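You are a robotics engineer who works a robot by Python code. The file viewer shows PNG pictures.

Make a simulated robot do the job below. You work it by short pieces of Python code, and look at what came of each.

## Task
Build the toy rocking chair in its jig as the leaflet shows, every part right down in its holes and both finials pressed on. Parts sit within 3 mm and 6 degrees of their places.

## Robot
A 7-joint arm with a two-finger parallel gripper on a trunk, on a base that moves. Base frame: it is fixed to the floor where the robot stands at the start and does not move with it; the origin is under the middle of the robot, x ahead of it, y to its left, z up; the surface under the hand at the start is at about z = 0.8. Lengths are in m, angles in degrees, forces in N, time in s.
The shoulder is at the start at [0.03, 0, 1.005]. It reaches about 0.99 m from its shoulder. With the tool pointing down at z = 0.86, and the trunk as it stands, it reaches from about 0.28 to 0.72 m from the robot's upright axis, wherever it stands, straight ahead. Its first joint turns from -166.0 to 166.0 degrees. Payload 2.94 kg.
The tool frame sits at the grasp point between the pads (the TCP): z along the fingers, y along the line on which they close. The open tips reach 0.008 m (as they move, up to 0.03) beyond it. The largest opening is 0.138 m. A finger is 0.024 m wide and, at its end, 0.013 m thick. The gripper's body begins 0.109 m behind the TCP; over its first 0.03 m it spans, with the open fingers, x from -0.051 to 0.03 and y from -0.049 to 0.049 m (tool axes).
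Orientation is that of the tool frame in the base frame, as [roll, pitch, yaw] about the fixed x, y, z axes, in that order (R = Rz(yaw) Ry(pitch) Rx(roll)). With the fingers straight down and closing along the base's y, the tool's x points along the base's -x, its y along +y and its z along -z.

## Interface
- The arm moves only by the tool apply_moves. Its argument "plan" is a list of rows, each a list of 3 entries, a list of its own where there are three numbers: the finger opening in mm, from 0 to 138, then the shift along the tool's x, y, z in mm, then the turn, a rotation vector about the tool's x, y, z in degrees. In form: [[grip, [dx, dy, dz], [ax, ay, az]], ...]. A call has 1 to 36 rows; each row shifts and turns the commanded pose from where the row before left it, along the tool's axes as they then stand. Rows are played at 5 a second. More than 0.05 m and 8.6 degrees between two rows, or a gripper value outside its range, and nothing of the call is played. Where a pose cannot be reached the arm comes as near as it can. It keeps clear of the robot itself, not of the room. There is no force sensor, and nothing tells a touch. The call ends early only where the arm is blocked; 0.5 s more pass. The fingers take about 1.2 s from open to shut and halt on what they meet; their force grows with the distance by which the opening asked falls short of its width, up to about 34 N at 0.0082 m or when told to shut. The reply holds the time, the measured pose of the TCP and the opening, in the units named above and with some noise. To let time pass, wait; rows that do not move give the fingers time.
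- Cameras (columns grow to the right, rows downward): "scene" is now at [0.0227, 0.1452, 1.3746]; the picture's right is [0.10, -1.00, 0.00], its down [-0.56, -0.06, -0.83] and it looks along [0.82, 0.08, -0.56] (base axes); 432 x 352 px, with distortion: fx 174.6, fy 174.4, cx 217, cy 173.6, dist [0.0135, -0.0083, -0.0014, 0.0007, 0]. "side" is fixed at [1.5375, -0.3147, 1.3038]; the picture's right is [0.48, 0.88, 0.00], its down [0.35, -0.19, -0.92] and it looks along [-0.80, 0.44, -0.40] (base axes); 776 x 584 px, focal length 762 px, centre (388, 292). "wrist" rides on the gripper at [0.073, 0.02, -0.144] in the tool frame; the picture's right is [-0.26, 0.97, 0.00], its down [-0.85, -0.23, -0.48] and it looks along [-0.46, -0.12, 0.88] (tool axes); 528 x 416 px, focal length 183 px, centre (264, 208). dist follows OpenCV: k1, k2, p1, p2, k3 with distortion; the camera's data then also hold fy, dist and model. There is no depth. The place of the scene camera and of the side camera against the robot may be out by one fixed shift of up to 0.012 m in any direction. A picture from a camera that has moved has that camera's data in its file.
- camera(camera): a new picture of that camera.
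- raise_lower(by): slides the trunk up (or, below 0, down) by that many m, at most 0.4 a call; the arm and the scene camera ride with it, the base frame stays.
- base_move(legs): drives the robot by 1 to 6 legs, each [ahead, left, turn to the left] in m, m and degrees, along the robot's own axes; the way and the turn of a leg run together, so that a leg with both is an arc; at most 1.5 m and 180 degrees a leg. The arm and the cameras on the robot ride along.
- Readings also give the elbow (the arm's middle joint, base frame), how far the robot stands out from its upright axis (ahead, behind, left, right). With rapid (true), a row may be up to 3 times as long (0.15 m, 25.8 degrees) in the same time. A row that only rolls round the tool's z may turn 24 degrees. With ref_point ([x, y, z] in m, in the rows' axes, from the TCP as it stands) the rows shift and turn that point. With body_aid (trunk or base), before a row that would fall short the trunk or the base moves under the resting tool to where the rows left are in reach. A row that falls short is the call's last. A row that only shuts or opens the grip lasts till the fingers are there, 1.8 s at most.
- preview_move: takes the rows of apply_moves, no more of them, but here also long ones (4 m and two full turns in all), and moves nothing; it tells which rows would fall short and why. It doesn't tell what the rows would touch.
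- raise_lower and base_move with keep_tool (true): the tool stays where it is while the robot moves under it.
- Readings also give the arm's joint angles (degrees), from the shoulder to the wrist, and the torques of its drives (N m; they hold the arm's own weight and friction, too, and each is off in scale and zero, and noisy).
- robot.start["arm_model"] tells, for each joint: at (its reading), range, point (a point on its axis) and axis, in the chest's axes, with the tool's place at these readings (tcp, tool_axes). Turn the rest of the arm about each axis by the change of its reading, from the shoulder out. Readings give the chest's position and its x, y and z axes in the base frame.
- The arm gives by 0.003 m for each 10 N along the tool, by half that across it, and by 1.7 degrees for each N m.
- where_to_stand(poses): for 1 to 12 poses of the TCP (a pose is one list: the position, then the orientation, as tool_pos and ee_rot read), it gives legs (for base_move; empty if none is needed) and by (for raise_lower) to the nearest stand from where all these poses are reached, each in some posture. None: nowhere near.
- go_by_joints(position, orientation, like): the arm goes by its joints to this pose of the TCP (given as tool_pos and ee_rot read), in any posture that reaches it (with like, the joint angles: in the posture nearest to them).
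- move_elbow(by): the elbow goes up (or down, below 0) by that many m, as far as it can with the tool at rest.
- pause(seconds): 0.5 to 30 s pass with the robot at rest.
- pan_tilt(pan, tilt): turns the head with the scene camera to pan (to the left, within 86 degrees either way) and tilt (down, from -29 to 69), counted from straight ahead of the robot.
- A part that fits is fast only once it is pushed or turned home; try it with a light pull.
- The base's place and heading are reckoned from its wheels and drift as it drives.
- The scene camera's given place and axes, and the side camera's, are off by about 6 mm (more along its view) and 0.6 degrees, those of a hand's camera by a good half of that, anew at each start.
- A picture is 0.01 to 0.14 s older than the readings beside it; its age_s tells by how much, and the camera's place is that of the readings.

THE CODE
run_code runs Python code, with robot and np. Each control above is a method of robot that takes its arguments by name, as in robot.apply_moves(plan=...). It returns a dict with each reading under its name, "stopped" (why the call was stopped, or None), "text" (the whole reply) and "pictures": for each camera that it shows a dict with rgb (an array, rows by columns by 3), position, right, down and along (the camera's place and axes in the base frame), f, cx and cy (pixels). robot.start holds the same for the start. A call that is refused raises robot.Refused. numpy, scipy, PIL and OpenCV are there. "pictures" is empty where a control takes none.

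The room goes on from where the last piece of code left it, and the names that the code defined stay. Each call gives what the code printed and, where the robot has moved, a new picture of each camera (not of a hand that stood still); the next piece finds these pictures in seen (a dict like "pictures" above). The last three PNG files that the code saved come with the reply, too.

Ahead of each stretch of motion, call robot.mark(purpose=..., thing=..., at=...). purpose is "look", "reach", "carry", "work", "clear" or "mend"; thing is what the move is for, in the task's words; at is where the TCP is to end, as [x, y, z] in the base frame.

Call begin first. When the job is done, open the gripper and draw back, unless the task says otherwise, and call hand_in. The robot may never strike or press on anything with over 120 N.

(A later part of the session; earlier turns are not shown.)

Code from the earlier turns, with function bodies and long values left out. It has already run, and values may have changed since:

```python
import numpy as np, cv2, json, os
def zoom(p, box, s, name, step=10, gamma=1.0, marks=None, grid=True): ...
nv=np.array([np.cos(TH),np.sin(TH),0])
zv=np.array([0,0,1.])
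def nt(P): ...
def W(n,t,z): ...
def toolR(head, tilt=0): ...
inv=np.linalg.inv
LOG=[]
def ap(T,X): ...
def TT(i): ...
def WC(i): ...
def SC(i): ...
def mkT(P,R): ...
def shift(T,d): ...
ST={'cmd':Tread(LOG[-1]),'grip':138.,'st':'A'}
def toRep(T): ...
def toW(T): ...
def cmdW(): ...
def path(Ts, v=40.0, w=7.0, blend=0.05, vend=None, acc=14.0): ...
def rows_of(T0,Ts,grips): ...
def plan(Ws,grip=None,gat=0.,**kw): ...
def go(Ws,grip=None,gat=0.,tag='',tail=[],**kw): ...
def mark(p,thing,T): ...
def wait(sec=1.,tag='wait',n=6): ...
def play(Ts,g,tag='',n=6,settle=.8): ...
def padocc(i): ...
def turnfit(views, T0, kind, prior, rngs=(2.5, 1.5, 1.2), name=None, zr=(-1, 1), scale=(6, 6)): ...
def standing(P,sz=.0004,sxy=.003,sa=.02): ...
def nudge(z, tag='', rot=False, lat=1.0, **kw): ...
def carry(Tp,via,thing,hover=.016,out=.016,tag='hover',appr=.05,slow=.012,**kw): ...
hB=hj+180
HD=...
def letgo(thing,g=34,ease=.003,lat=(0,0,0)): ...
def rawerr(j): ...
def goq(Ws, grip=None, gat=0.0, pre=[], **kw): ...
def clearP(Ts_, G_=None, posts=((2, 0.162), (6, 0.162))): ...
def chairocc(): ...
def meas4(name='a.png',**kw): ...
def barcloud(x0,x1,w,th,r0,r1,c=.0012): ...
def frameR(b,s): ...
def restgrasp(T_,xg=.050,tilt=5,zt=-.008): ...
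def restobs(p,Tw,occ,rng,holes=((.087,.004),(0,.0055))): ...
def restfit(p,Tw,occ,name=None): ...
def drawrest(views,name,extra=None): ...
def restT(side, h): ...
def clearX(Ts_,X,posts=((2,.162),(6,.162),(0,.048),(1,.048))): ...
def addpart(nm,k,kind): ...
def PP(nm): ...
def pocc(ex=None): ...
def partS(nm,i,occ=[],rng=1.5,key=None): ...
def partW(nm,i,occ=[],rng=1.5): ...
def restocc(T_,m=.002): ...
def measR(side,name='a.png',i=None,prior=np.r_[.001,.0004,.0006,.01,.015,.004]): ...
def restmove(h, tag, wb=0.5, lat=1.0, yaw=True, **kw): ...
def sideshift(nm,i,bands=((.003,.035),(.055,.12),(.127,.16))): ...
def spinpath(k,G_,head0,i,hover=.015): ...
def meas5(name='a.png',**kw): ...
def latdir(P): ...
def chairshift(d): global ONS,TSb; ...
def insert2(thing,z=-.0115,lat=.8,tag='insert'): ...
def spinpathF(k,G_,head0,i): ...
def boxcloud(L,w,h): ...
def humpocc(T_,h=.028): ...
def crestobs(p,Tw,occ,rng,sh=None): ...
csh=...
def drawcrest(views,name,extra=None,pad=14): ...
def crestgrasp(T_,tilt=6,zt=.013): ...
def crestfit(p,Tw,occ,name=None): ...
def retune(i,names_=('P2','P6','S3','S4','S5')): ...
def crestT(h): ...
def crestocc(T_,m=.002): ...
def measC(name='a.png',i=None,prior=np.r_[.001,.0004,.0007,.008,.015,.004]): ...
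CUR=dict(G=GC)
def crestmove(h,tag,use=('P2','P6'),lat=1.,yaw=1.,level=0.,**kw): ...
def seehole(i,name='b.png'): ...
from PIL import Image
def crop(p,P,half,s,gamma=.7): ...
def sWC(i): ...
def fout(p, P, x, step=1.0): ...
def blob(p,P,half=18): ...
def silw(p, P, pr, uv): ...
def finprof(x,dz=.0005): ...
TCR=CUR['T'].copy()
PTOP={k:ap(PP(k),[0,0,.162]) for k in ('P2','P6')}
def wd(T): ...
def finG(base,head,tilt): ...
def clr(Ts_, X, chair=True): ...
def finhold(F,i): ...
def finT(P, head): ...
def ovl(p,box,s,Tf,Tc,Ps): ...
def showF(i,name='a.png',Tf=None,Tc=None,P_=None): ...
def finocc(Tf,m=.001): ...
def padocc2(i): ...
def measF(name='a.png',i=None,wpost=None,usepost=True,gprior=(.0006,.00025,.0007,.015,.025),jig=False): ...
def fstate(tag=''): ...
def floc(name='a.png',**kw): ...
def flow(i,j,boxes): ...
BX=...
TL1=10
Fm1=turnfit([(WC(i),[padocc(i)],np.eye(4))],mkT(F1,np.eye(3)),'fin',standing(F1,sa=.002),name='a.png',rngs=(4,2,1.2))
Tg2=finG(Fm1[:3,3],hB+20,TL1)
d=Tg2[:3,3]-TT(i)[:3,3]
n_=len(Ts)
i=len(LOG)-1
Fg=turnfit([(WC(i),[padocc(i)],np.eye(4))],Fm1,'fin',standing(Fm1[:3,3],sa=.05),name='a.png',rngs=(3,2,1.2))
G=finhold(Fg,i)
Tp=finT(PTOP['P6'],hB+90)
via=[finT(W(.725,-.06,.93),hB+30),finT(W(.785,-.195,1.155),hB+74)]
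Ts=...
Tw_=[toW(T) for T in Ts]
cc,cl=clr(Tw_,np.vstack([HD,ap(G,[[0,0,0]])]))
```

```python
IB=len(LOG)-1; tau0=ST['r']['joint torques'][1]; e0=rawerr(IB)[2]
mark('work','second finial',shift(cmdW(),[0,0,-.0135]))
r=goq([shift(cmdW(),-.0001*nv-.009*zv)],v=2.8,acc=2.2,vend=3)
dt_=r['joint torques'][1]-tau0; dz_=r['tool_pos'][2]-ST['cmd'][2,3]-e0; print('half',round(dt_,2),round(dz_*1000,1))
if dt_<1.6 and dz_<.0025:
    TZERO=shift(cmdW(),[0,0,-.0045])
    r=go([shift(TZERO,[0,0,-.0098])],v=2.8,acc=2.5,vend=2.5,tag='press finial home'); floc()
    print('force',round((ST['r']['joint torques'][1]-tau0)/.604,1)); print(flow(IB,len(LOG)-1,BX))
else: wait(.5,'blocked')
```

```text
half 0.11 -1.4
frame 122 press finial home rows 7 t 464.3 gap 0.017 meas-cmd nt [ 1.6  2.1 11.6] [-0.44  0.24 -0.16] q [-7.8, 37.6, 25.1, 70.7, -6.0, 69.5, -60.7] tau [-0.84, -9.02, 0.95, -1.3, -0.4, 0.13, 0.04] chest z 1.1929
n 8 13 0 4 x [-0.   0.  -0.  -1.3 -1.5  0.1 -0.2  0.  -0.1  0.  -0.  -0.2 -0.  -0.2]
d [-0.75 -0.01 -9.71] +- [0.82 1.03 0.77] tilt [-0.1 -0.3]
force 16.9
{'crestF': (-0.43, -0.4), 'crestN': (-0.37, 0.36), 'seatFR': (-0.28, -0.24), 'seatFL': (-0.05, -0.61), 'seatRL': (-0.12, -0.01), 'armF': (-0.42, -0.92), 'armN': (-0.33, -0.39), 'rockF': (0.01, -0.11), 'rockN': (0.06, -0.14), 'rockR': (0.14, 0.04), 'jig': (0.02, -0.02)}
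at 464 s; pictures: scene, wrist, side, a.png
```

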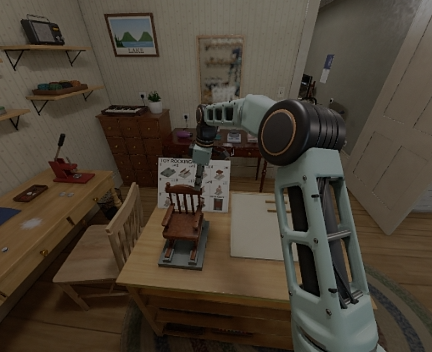

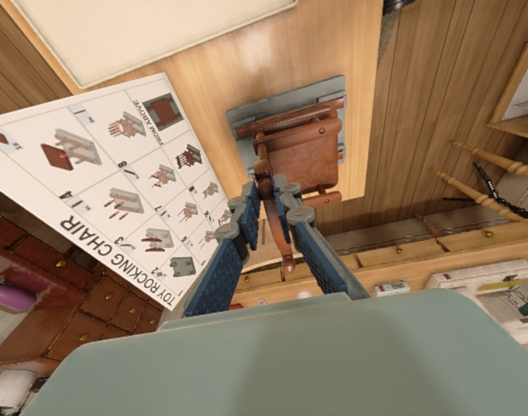

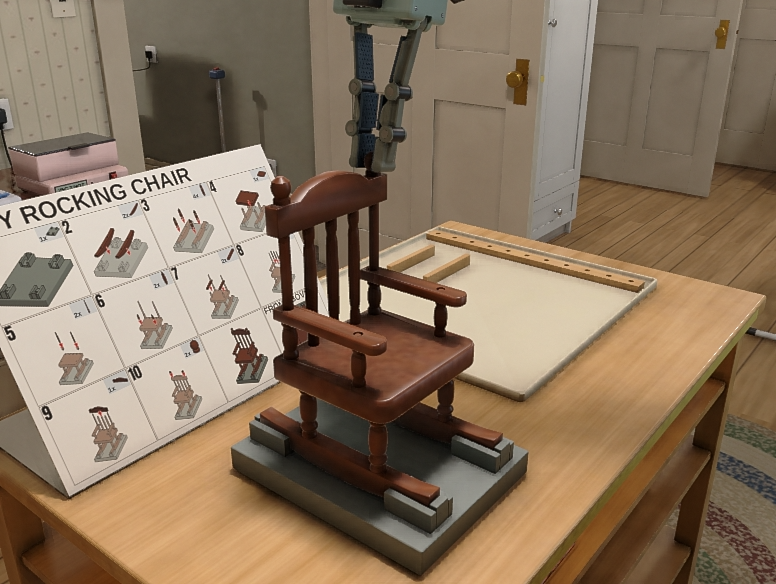

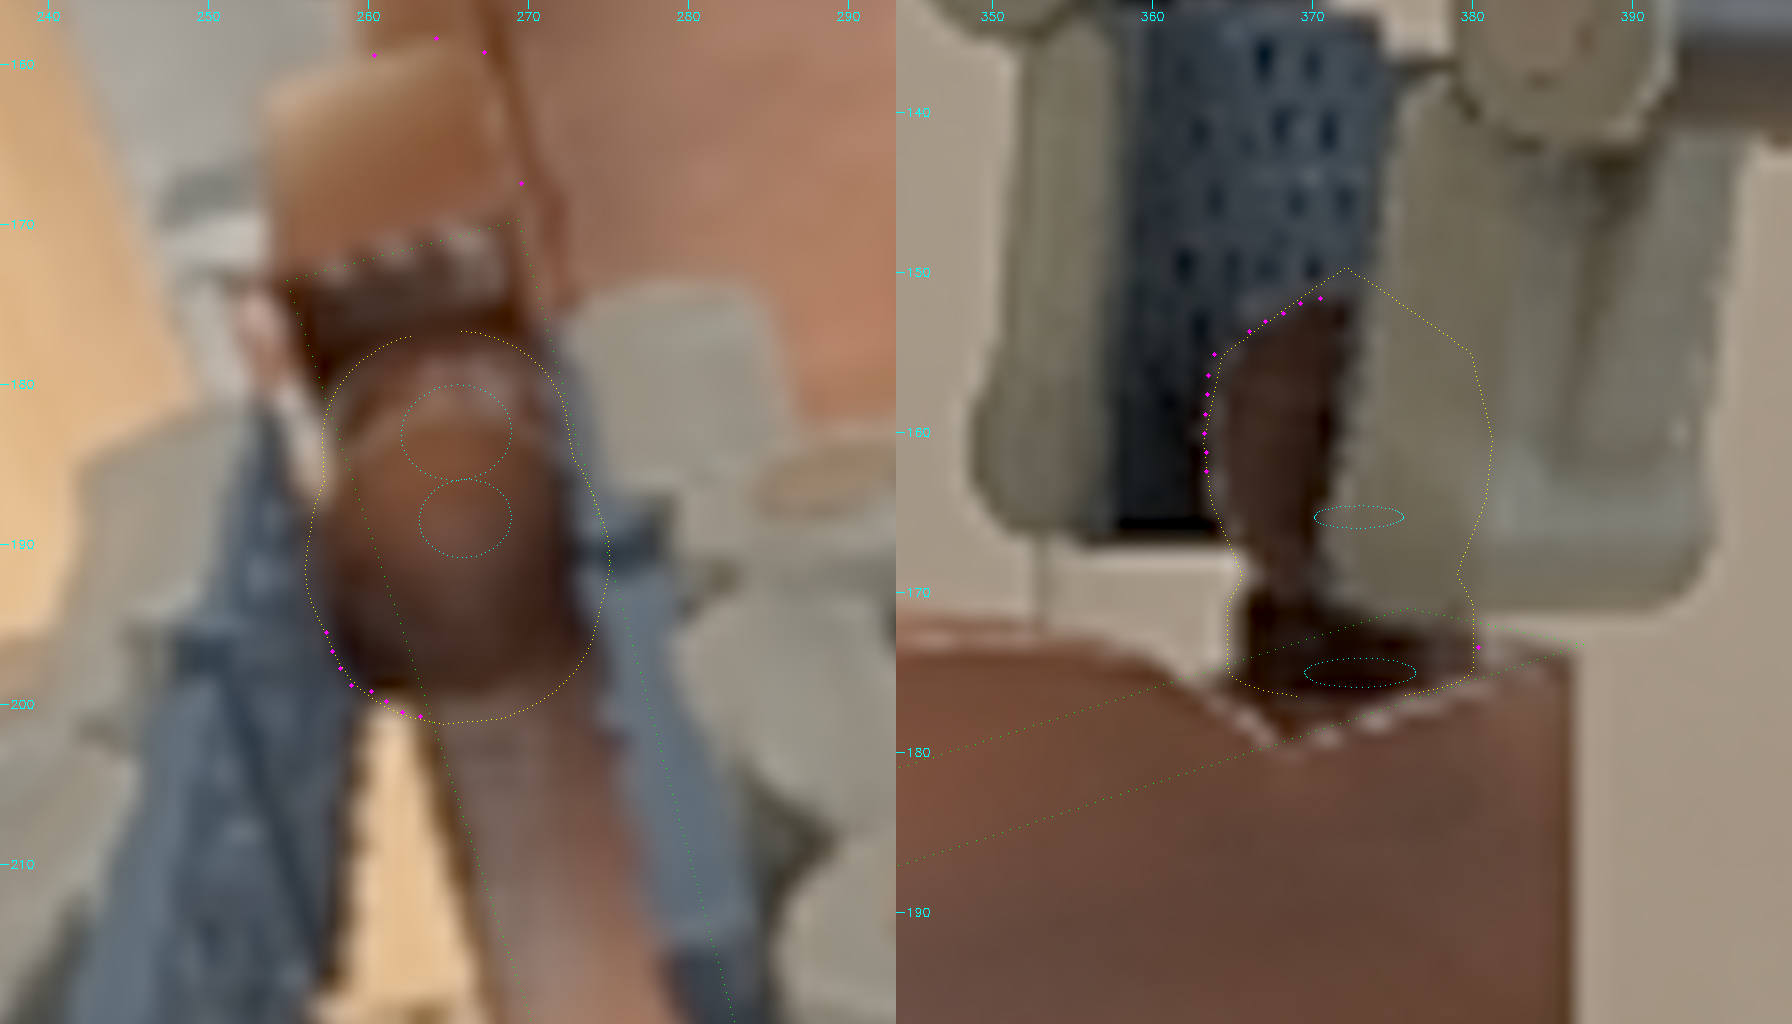

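```python
T1=shift(ST['cmd'],[0,0,-.002]); r=robot.apply_moves(plan=rows_of(ST['cmd'],[T1,T1],[0,0])); ST['cmd']=T1; print('force',round((r['joint torques'][1]-tau0)/.604,1),'z err',round((r['tool_pos'][2]-T1[2,3])*1000,1))
mark('work','second finial',shift(TZERO,[0,0,.003]))
r=go([shift(TZERO,[0,0,.0044])],v=4,acc=3,vend=2.5,tag='light pull'); floc(None)
print(flow(IB,len(LOG)-1,BX))
ims=[zoom(SC(j),(340,140,410,230),9,None,gamma=.6) for j in (IB,122,len(LOG)-1)]; Image.fromarray(np.hstack(ims)).save('a.png')
```

```text
force 18.0 z err 14.5
frame 123 light pull rows 6 t 467.3 gap 0.017 meas-cmd nt [1.1 0.8 1.8] [-0.23 -0.22 -0.09] q [-8.0, 37.6, 25.1, 69.8, -6.0, 70.9, -60.6] tau [-0.16, -18.78, 2.63, -8.0, 0.17, -0.16, -0.01] chest z 1.1942
n 8 16 0 7 x [-0.1  0.   0.2 -1.7 -4.8  0.2  0.4 -0.1 -0.1 -0.2  0.  -0.2 -0.1 -0.2]
d [-0.46  0.38 -5.27] +- [0.83 0.85 0.67] tilt [-0.5 -0.7]
{'crestF': (-0.14, 0.05), 'crestN': (-0.42, -3.37), 'seatFR': (0.14, 0.13), 'seatFL': (0.3, 0.27), 'seatRL': (0.12, 0.04), 'armF': (0.02, 0.15), 'armN': (0.4, 0.69), 'rockF': (0.07, -0.06), 'rockN': (0.09, -0.08), 'rockR': (0.17, -0.01), 'jig': (0.03, -0.06)}
at 467 s; pictures: scene, wrist, side, a.png
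```

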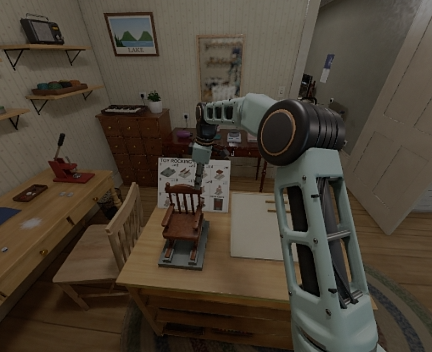

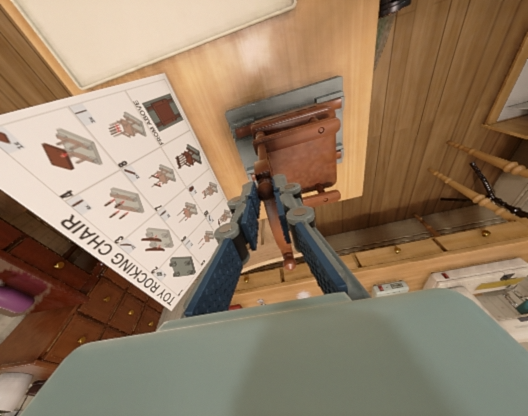

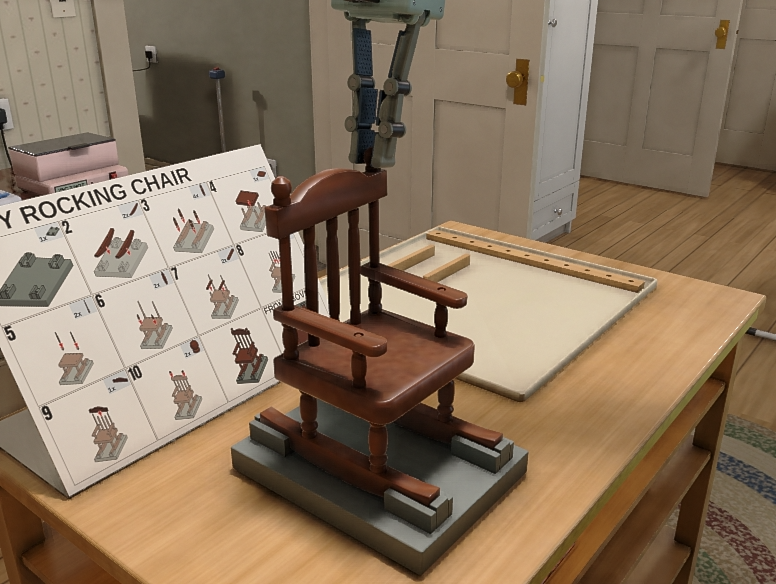

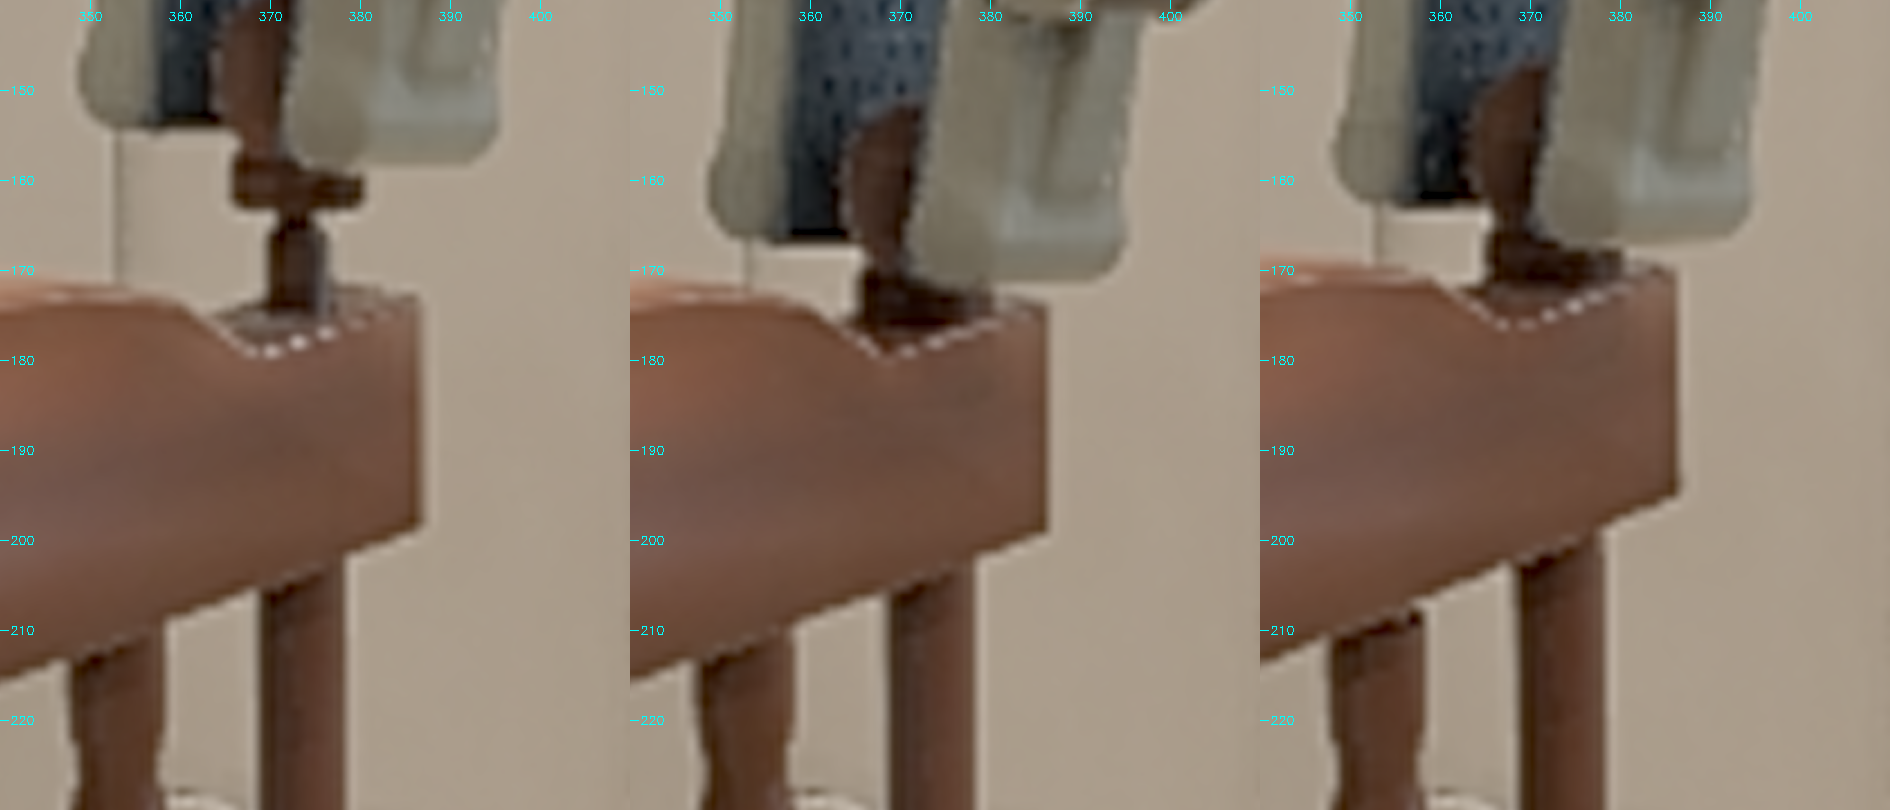

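```python
mark('work','second finial',TZERO)
r=go([shift(TZERO,[0,0,-.0028]+.0004*nv)],v=3,acc=2.5,vend=2.5,tag='seat again'); floc(None)
print('force',round((ST['r']['joint torques'][1]-tau0)/.604,1)); print(flow(IB,len(LOG)-1,BX))
```

```text
frame 124 seat again rows 4 t 469.2 gap 0.017 meas-cmd nt [0.8 0.9 5.6] [-0.32 -0.   -0.12] q [-8.0, 37.7, 25.0, 70.4, -6.0, 70.0, -60.6] tau [-0.67, -14.81, 2.02, -5.46, 0.03, -0.04, 0.02] chest z 1.1942
n 8 13 0 12 x [-0.2  0.   0.2 -3.5 -9.9  0.6 -0.1 -0.  -0.4  0.1 -0.  -0.2 -0.  -0.2]
d [-0.11 -0.83 -8.78] +- [0.64 0.83 0.73] tilt [-0.4 -0.9]
force 7.3
{'crestF': (-0.53, -0.11), 'crestN': (-0.55, 0.17), 'seatFR': (-0.12, -0.04), 'seatFL': (0.02, -0.25), 'seatRL': (-0.13, 0.08), 'armF': (-0.51, -0.4), 'armN': (-0.23, -0.12), 'rockF': (0.01, -0.12), 'rockN': (0.11, -0.12), 'rockR': (0.16, 0.04), 'jig': (0.03, -0.0)}
at 469 s; pictures: scene, wrist, side
```

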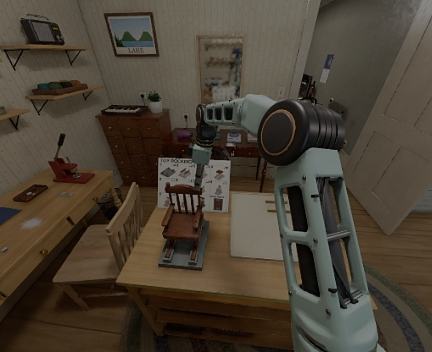

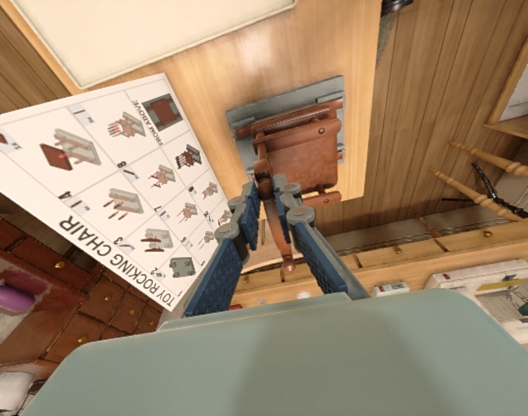

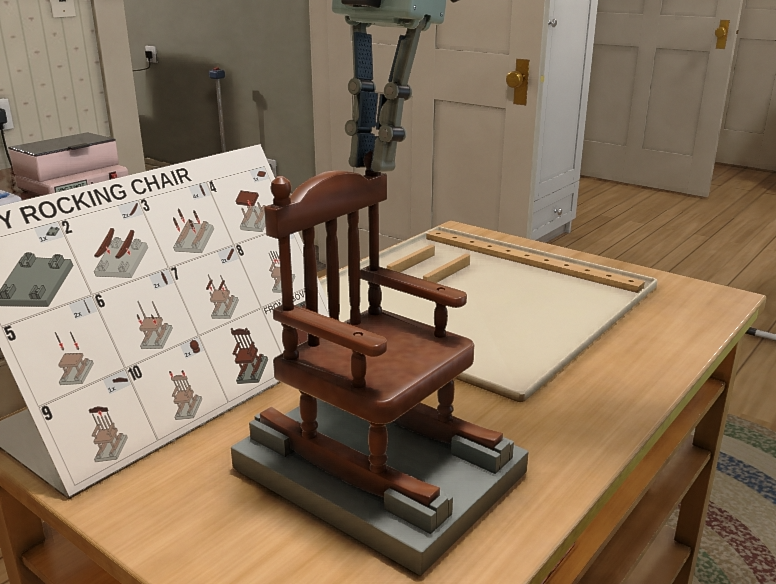

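```python
Tend=finG(W(.87,-.16,1.19),hB+90,TL1)
letgo('second finial',g=40,ease=.004)
mark('clear','rocking chair',Tend)
r=go([shift(cmdW(),[0,0,.05]),Tend],v=30,acc=9,vend=10,blend=.02,tag='clear')
i=len(LOG)-1; print(flow(109,i,BX)); print(flow(119,i,BX))
zoom(SC(i),(220,150,540,584),3.5,'a.png',gamma=.7)
```

```text
frame 125 clear rows 10 t 473.2 gap 0.0398 meas-cmd nt [ 2.3 -0.4 -0.1] [-0.01 -0.22 -0.09] q [8.8, 18.7, 25.4, 83.7, 1.8, 76.8, -75.3] tau [-0.54, -14.17, 1.76, -7.67, 0.2, -0.15, 0.06] chest z 1.1942
{'crestF': (0.57, 0.16), 'crestN': (0.61, -0.23), 'seatFR': (0.17, 0.98), 'seatFL': (0.41, 0.19), 'seatRL': (0.32, 0.0), 'armF': (0.35, 0.0), 'armN': (0.27, -0.01), 'rockF': (0.15, -0.04), 'rockN': (0.07, -0.04), 'rockR': (0.32, 0.09), 'jig': (0.01, -0.02)}
{'crestF': (0.05, 0.01), 'crestN': (0.13, 0.04), 'seatFR': (0.22, 0.69), 'seatFL': (0.23, 0.24), 'seatRL': (0.05, 0.06), 'armF': (-0.07, 0.1), 'armN': (-0.15, -0.75), 'rockF': (0.08, -0.07), 'rockN': (0.08, -0.05), 'rockR': (0.16, -0.02), 'jig': (0.01, -0.0)}
at 473 s; pictures: scene, wrist, side, a.png
```

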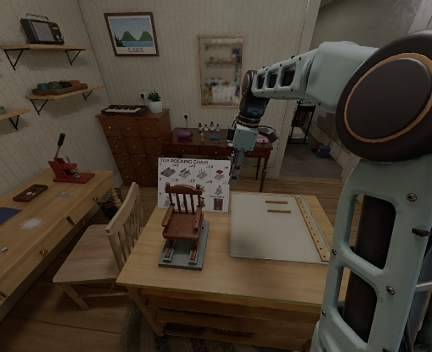

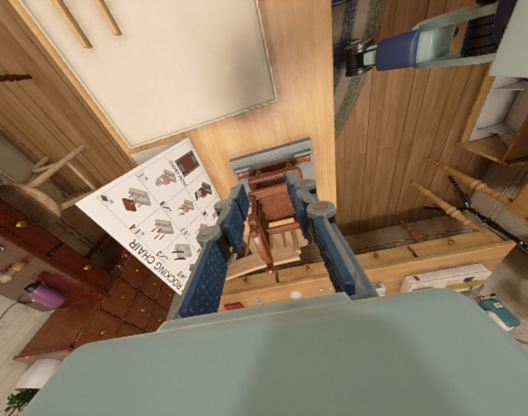

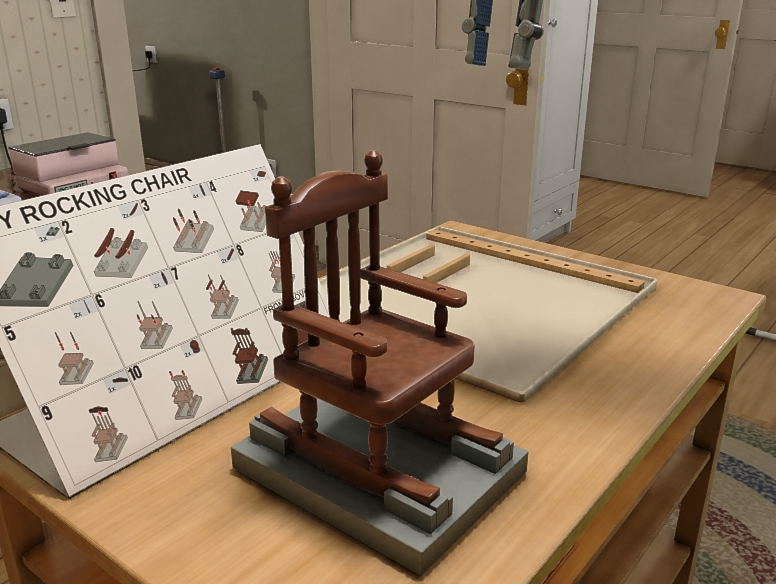

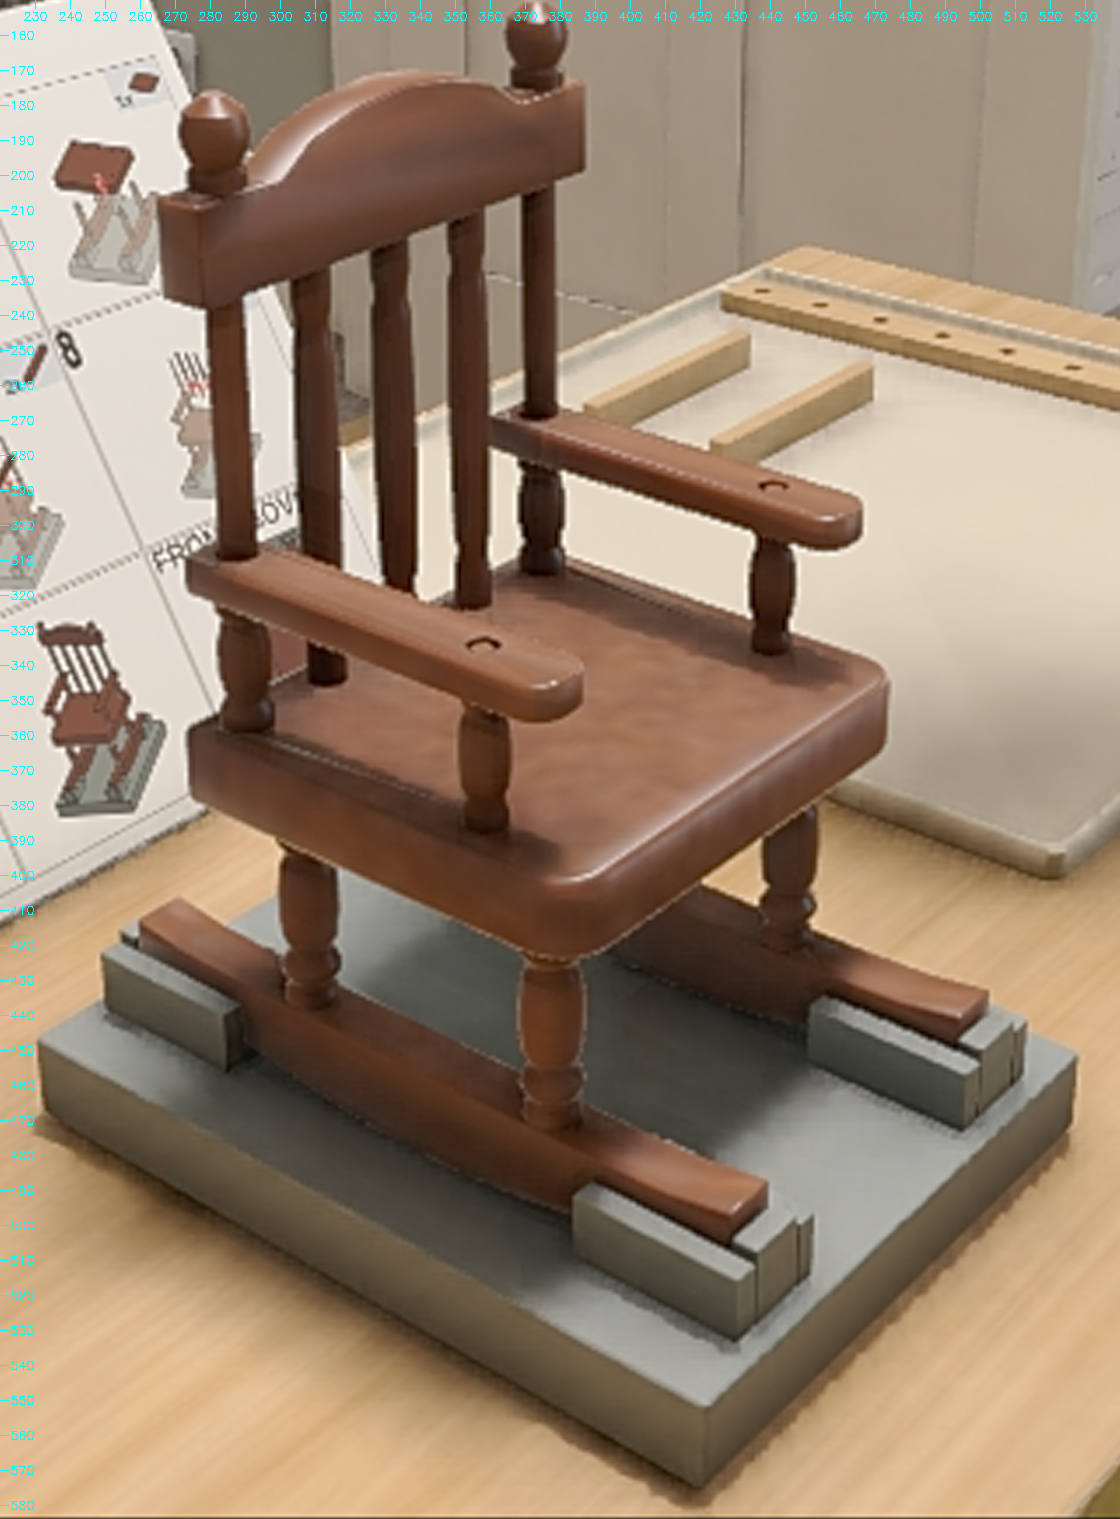

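```python
i=len(LOG)-1; ims=[]
for k,nm in enumerate(('P2','P6')):
    P_=PTOP[nm]-[0,0,.010]; dv=P_-SC(i)['position']; dv[2]=0; dv/=np.linalg.norm(dv)
    Tf=turnfit([(SC(i),[crestocc(TCR,0)],np.eye(4))],mkT(P_,np.eye(3)),'fin',lambda T:np.r_[(T[:3,3]-P_)/.003,(T[:3,3]-P_)@dv/.0003,T[:2,2]/.05],name='t%d.png'%k)
    top=ap(TCR,[(-1 if nm=='P2' else 1)*.064,0,csh[2]])
    print(nm,'foot over crest mm',round((Tf[2,3]-top[2])*1000,2),'off',(nt(Tf[:3,3]-P_)*1000).round(1),'tilt',np.degrees(nt(Tf[:3,2])[:2]).round(1))
a=[zoom(SC(i),b,12,None,gamma=.6) for b in ((258,170,308,220),(350,142,400,192))]
b=[zoom(SC(j),(260,295,480,430),4.5,None,gamma=.6) for j in (109,i)]
Image.fromarray(np.hstack(a)).save('a.png'); Image.fromarray(np.hstack(b)).save('b.png')
Image.fromarray(np.hstack([zoom(WC(i),(222,135,322,280),7,None,gamma=.7),zoom(WC(124),(220,70,355,215),7,None,gamma=.7)])).save('c.png')
```

```text
turnfit n [57] sd [ 0.29  0.17  0.27 19.07 40.61] bias px [-0.07]
P2 foot over crest mm 1.29 off [0.4 0.5 1.3] tilt [-0.5  0.2]
turnfit n [34] sd [ 0.31  0.34  0.36 32.72 44.21] bias px [-0.06]
P6 foot over crest mm 1.15 off [0.1 0.1 1.4] tilt [ 0.5 -0.3]
at 473 s; pictures: a.png, b.png, c.png
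```

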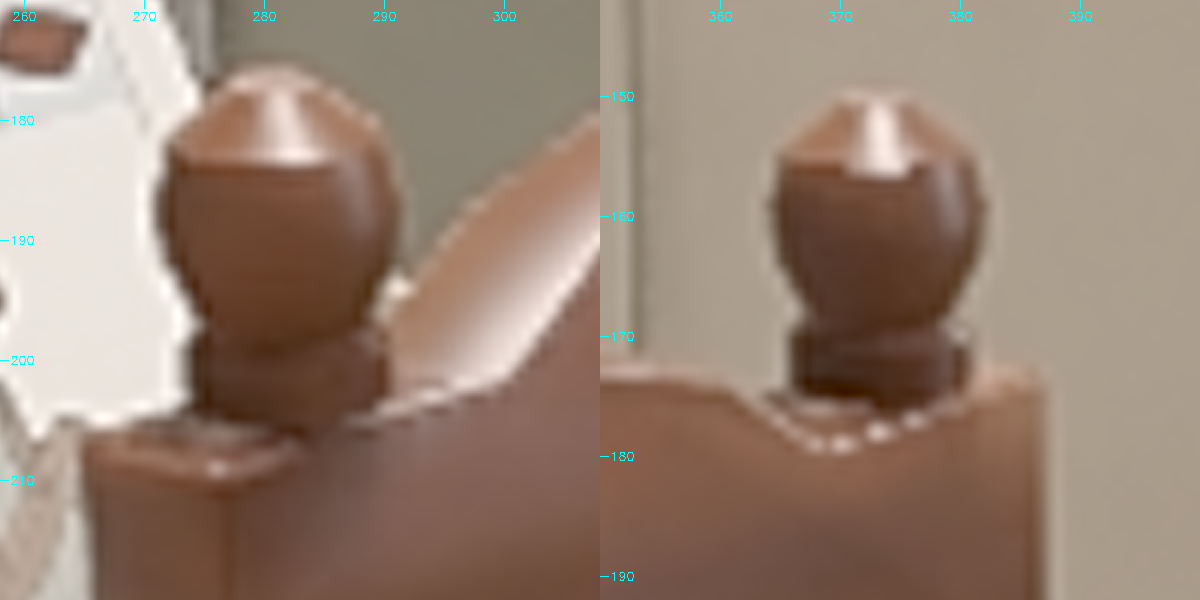

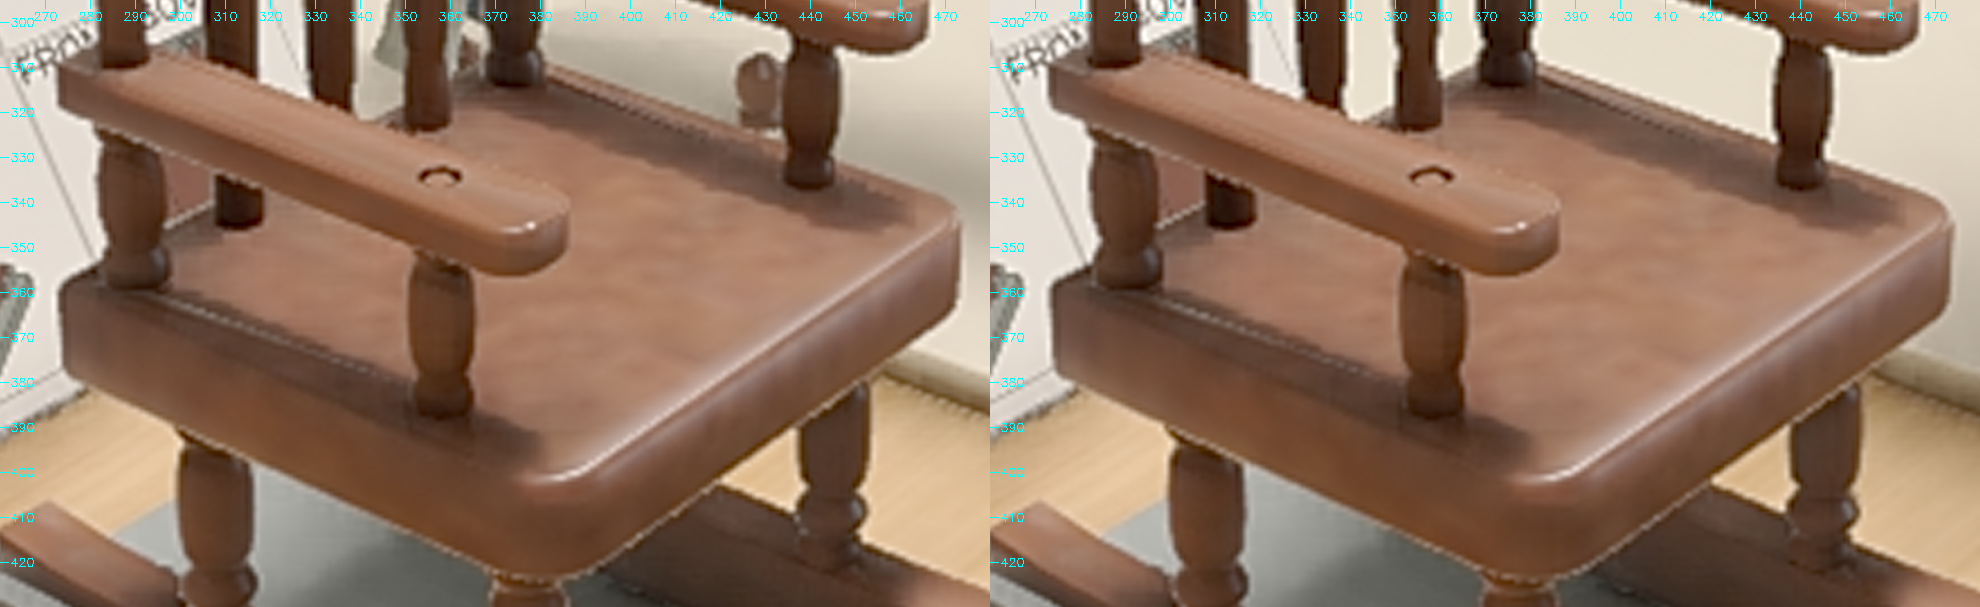

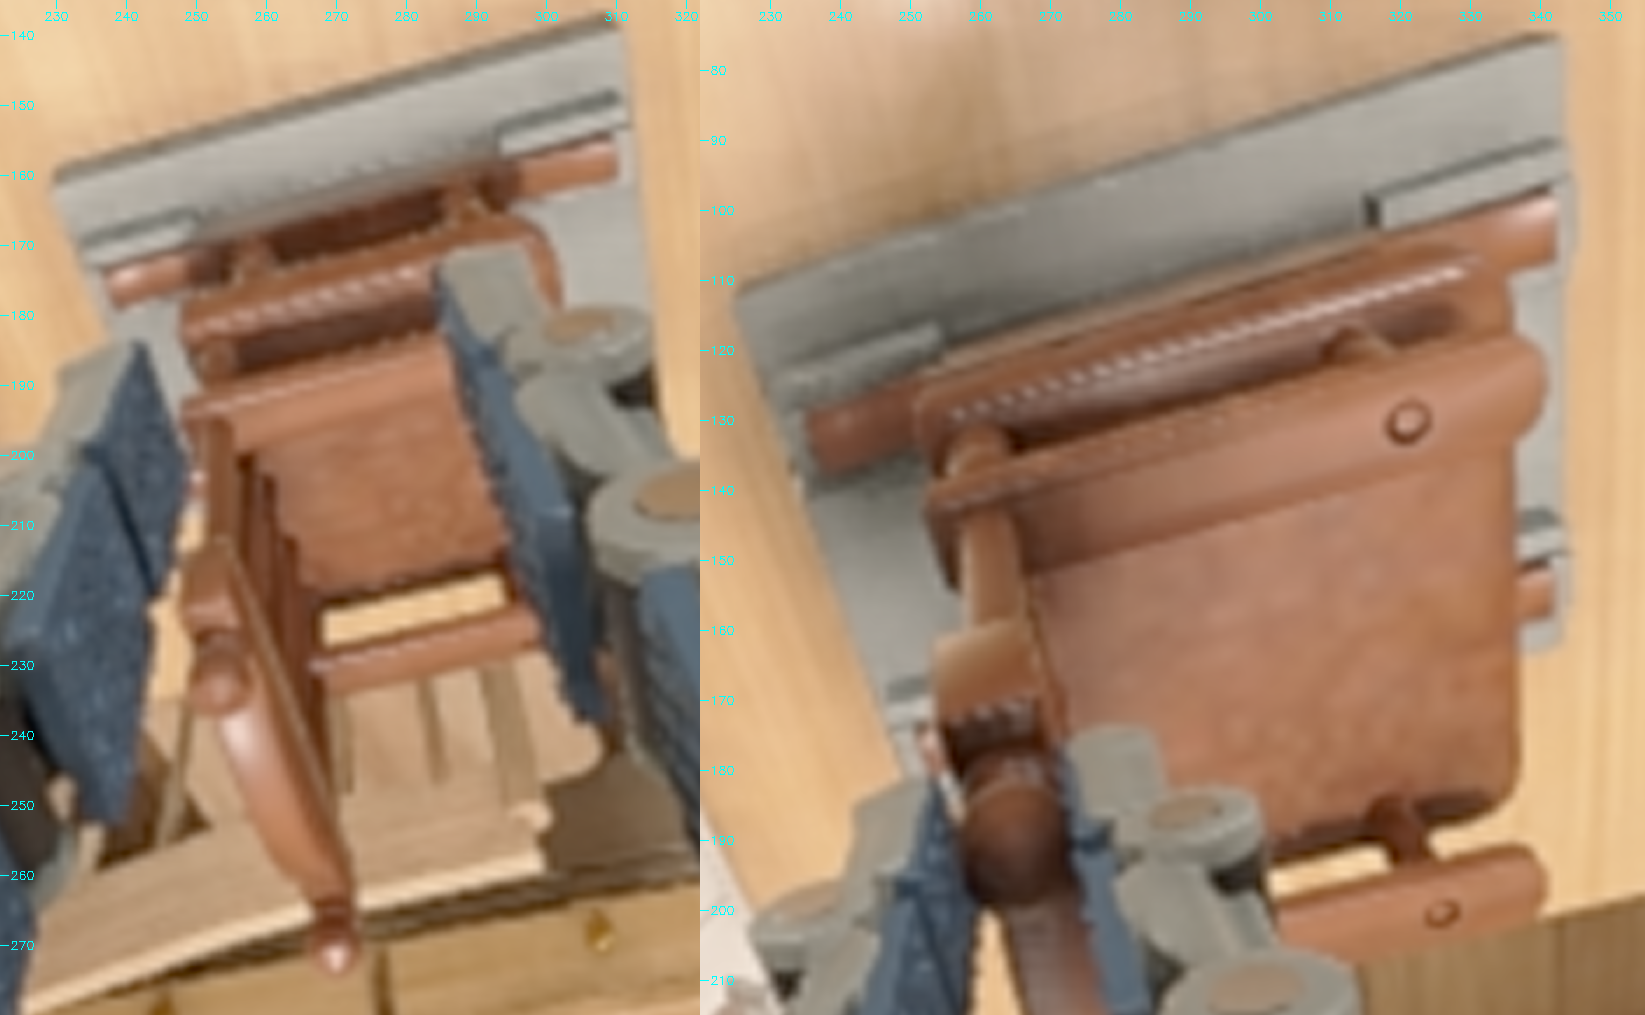

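Request:
hand_in()

```text
Handed in.
```

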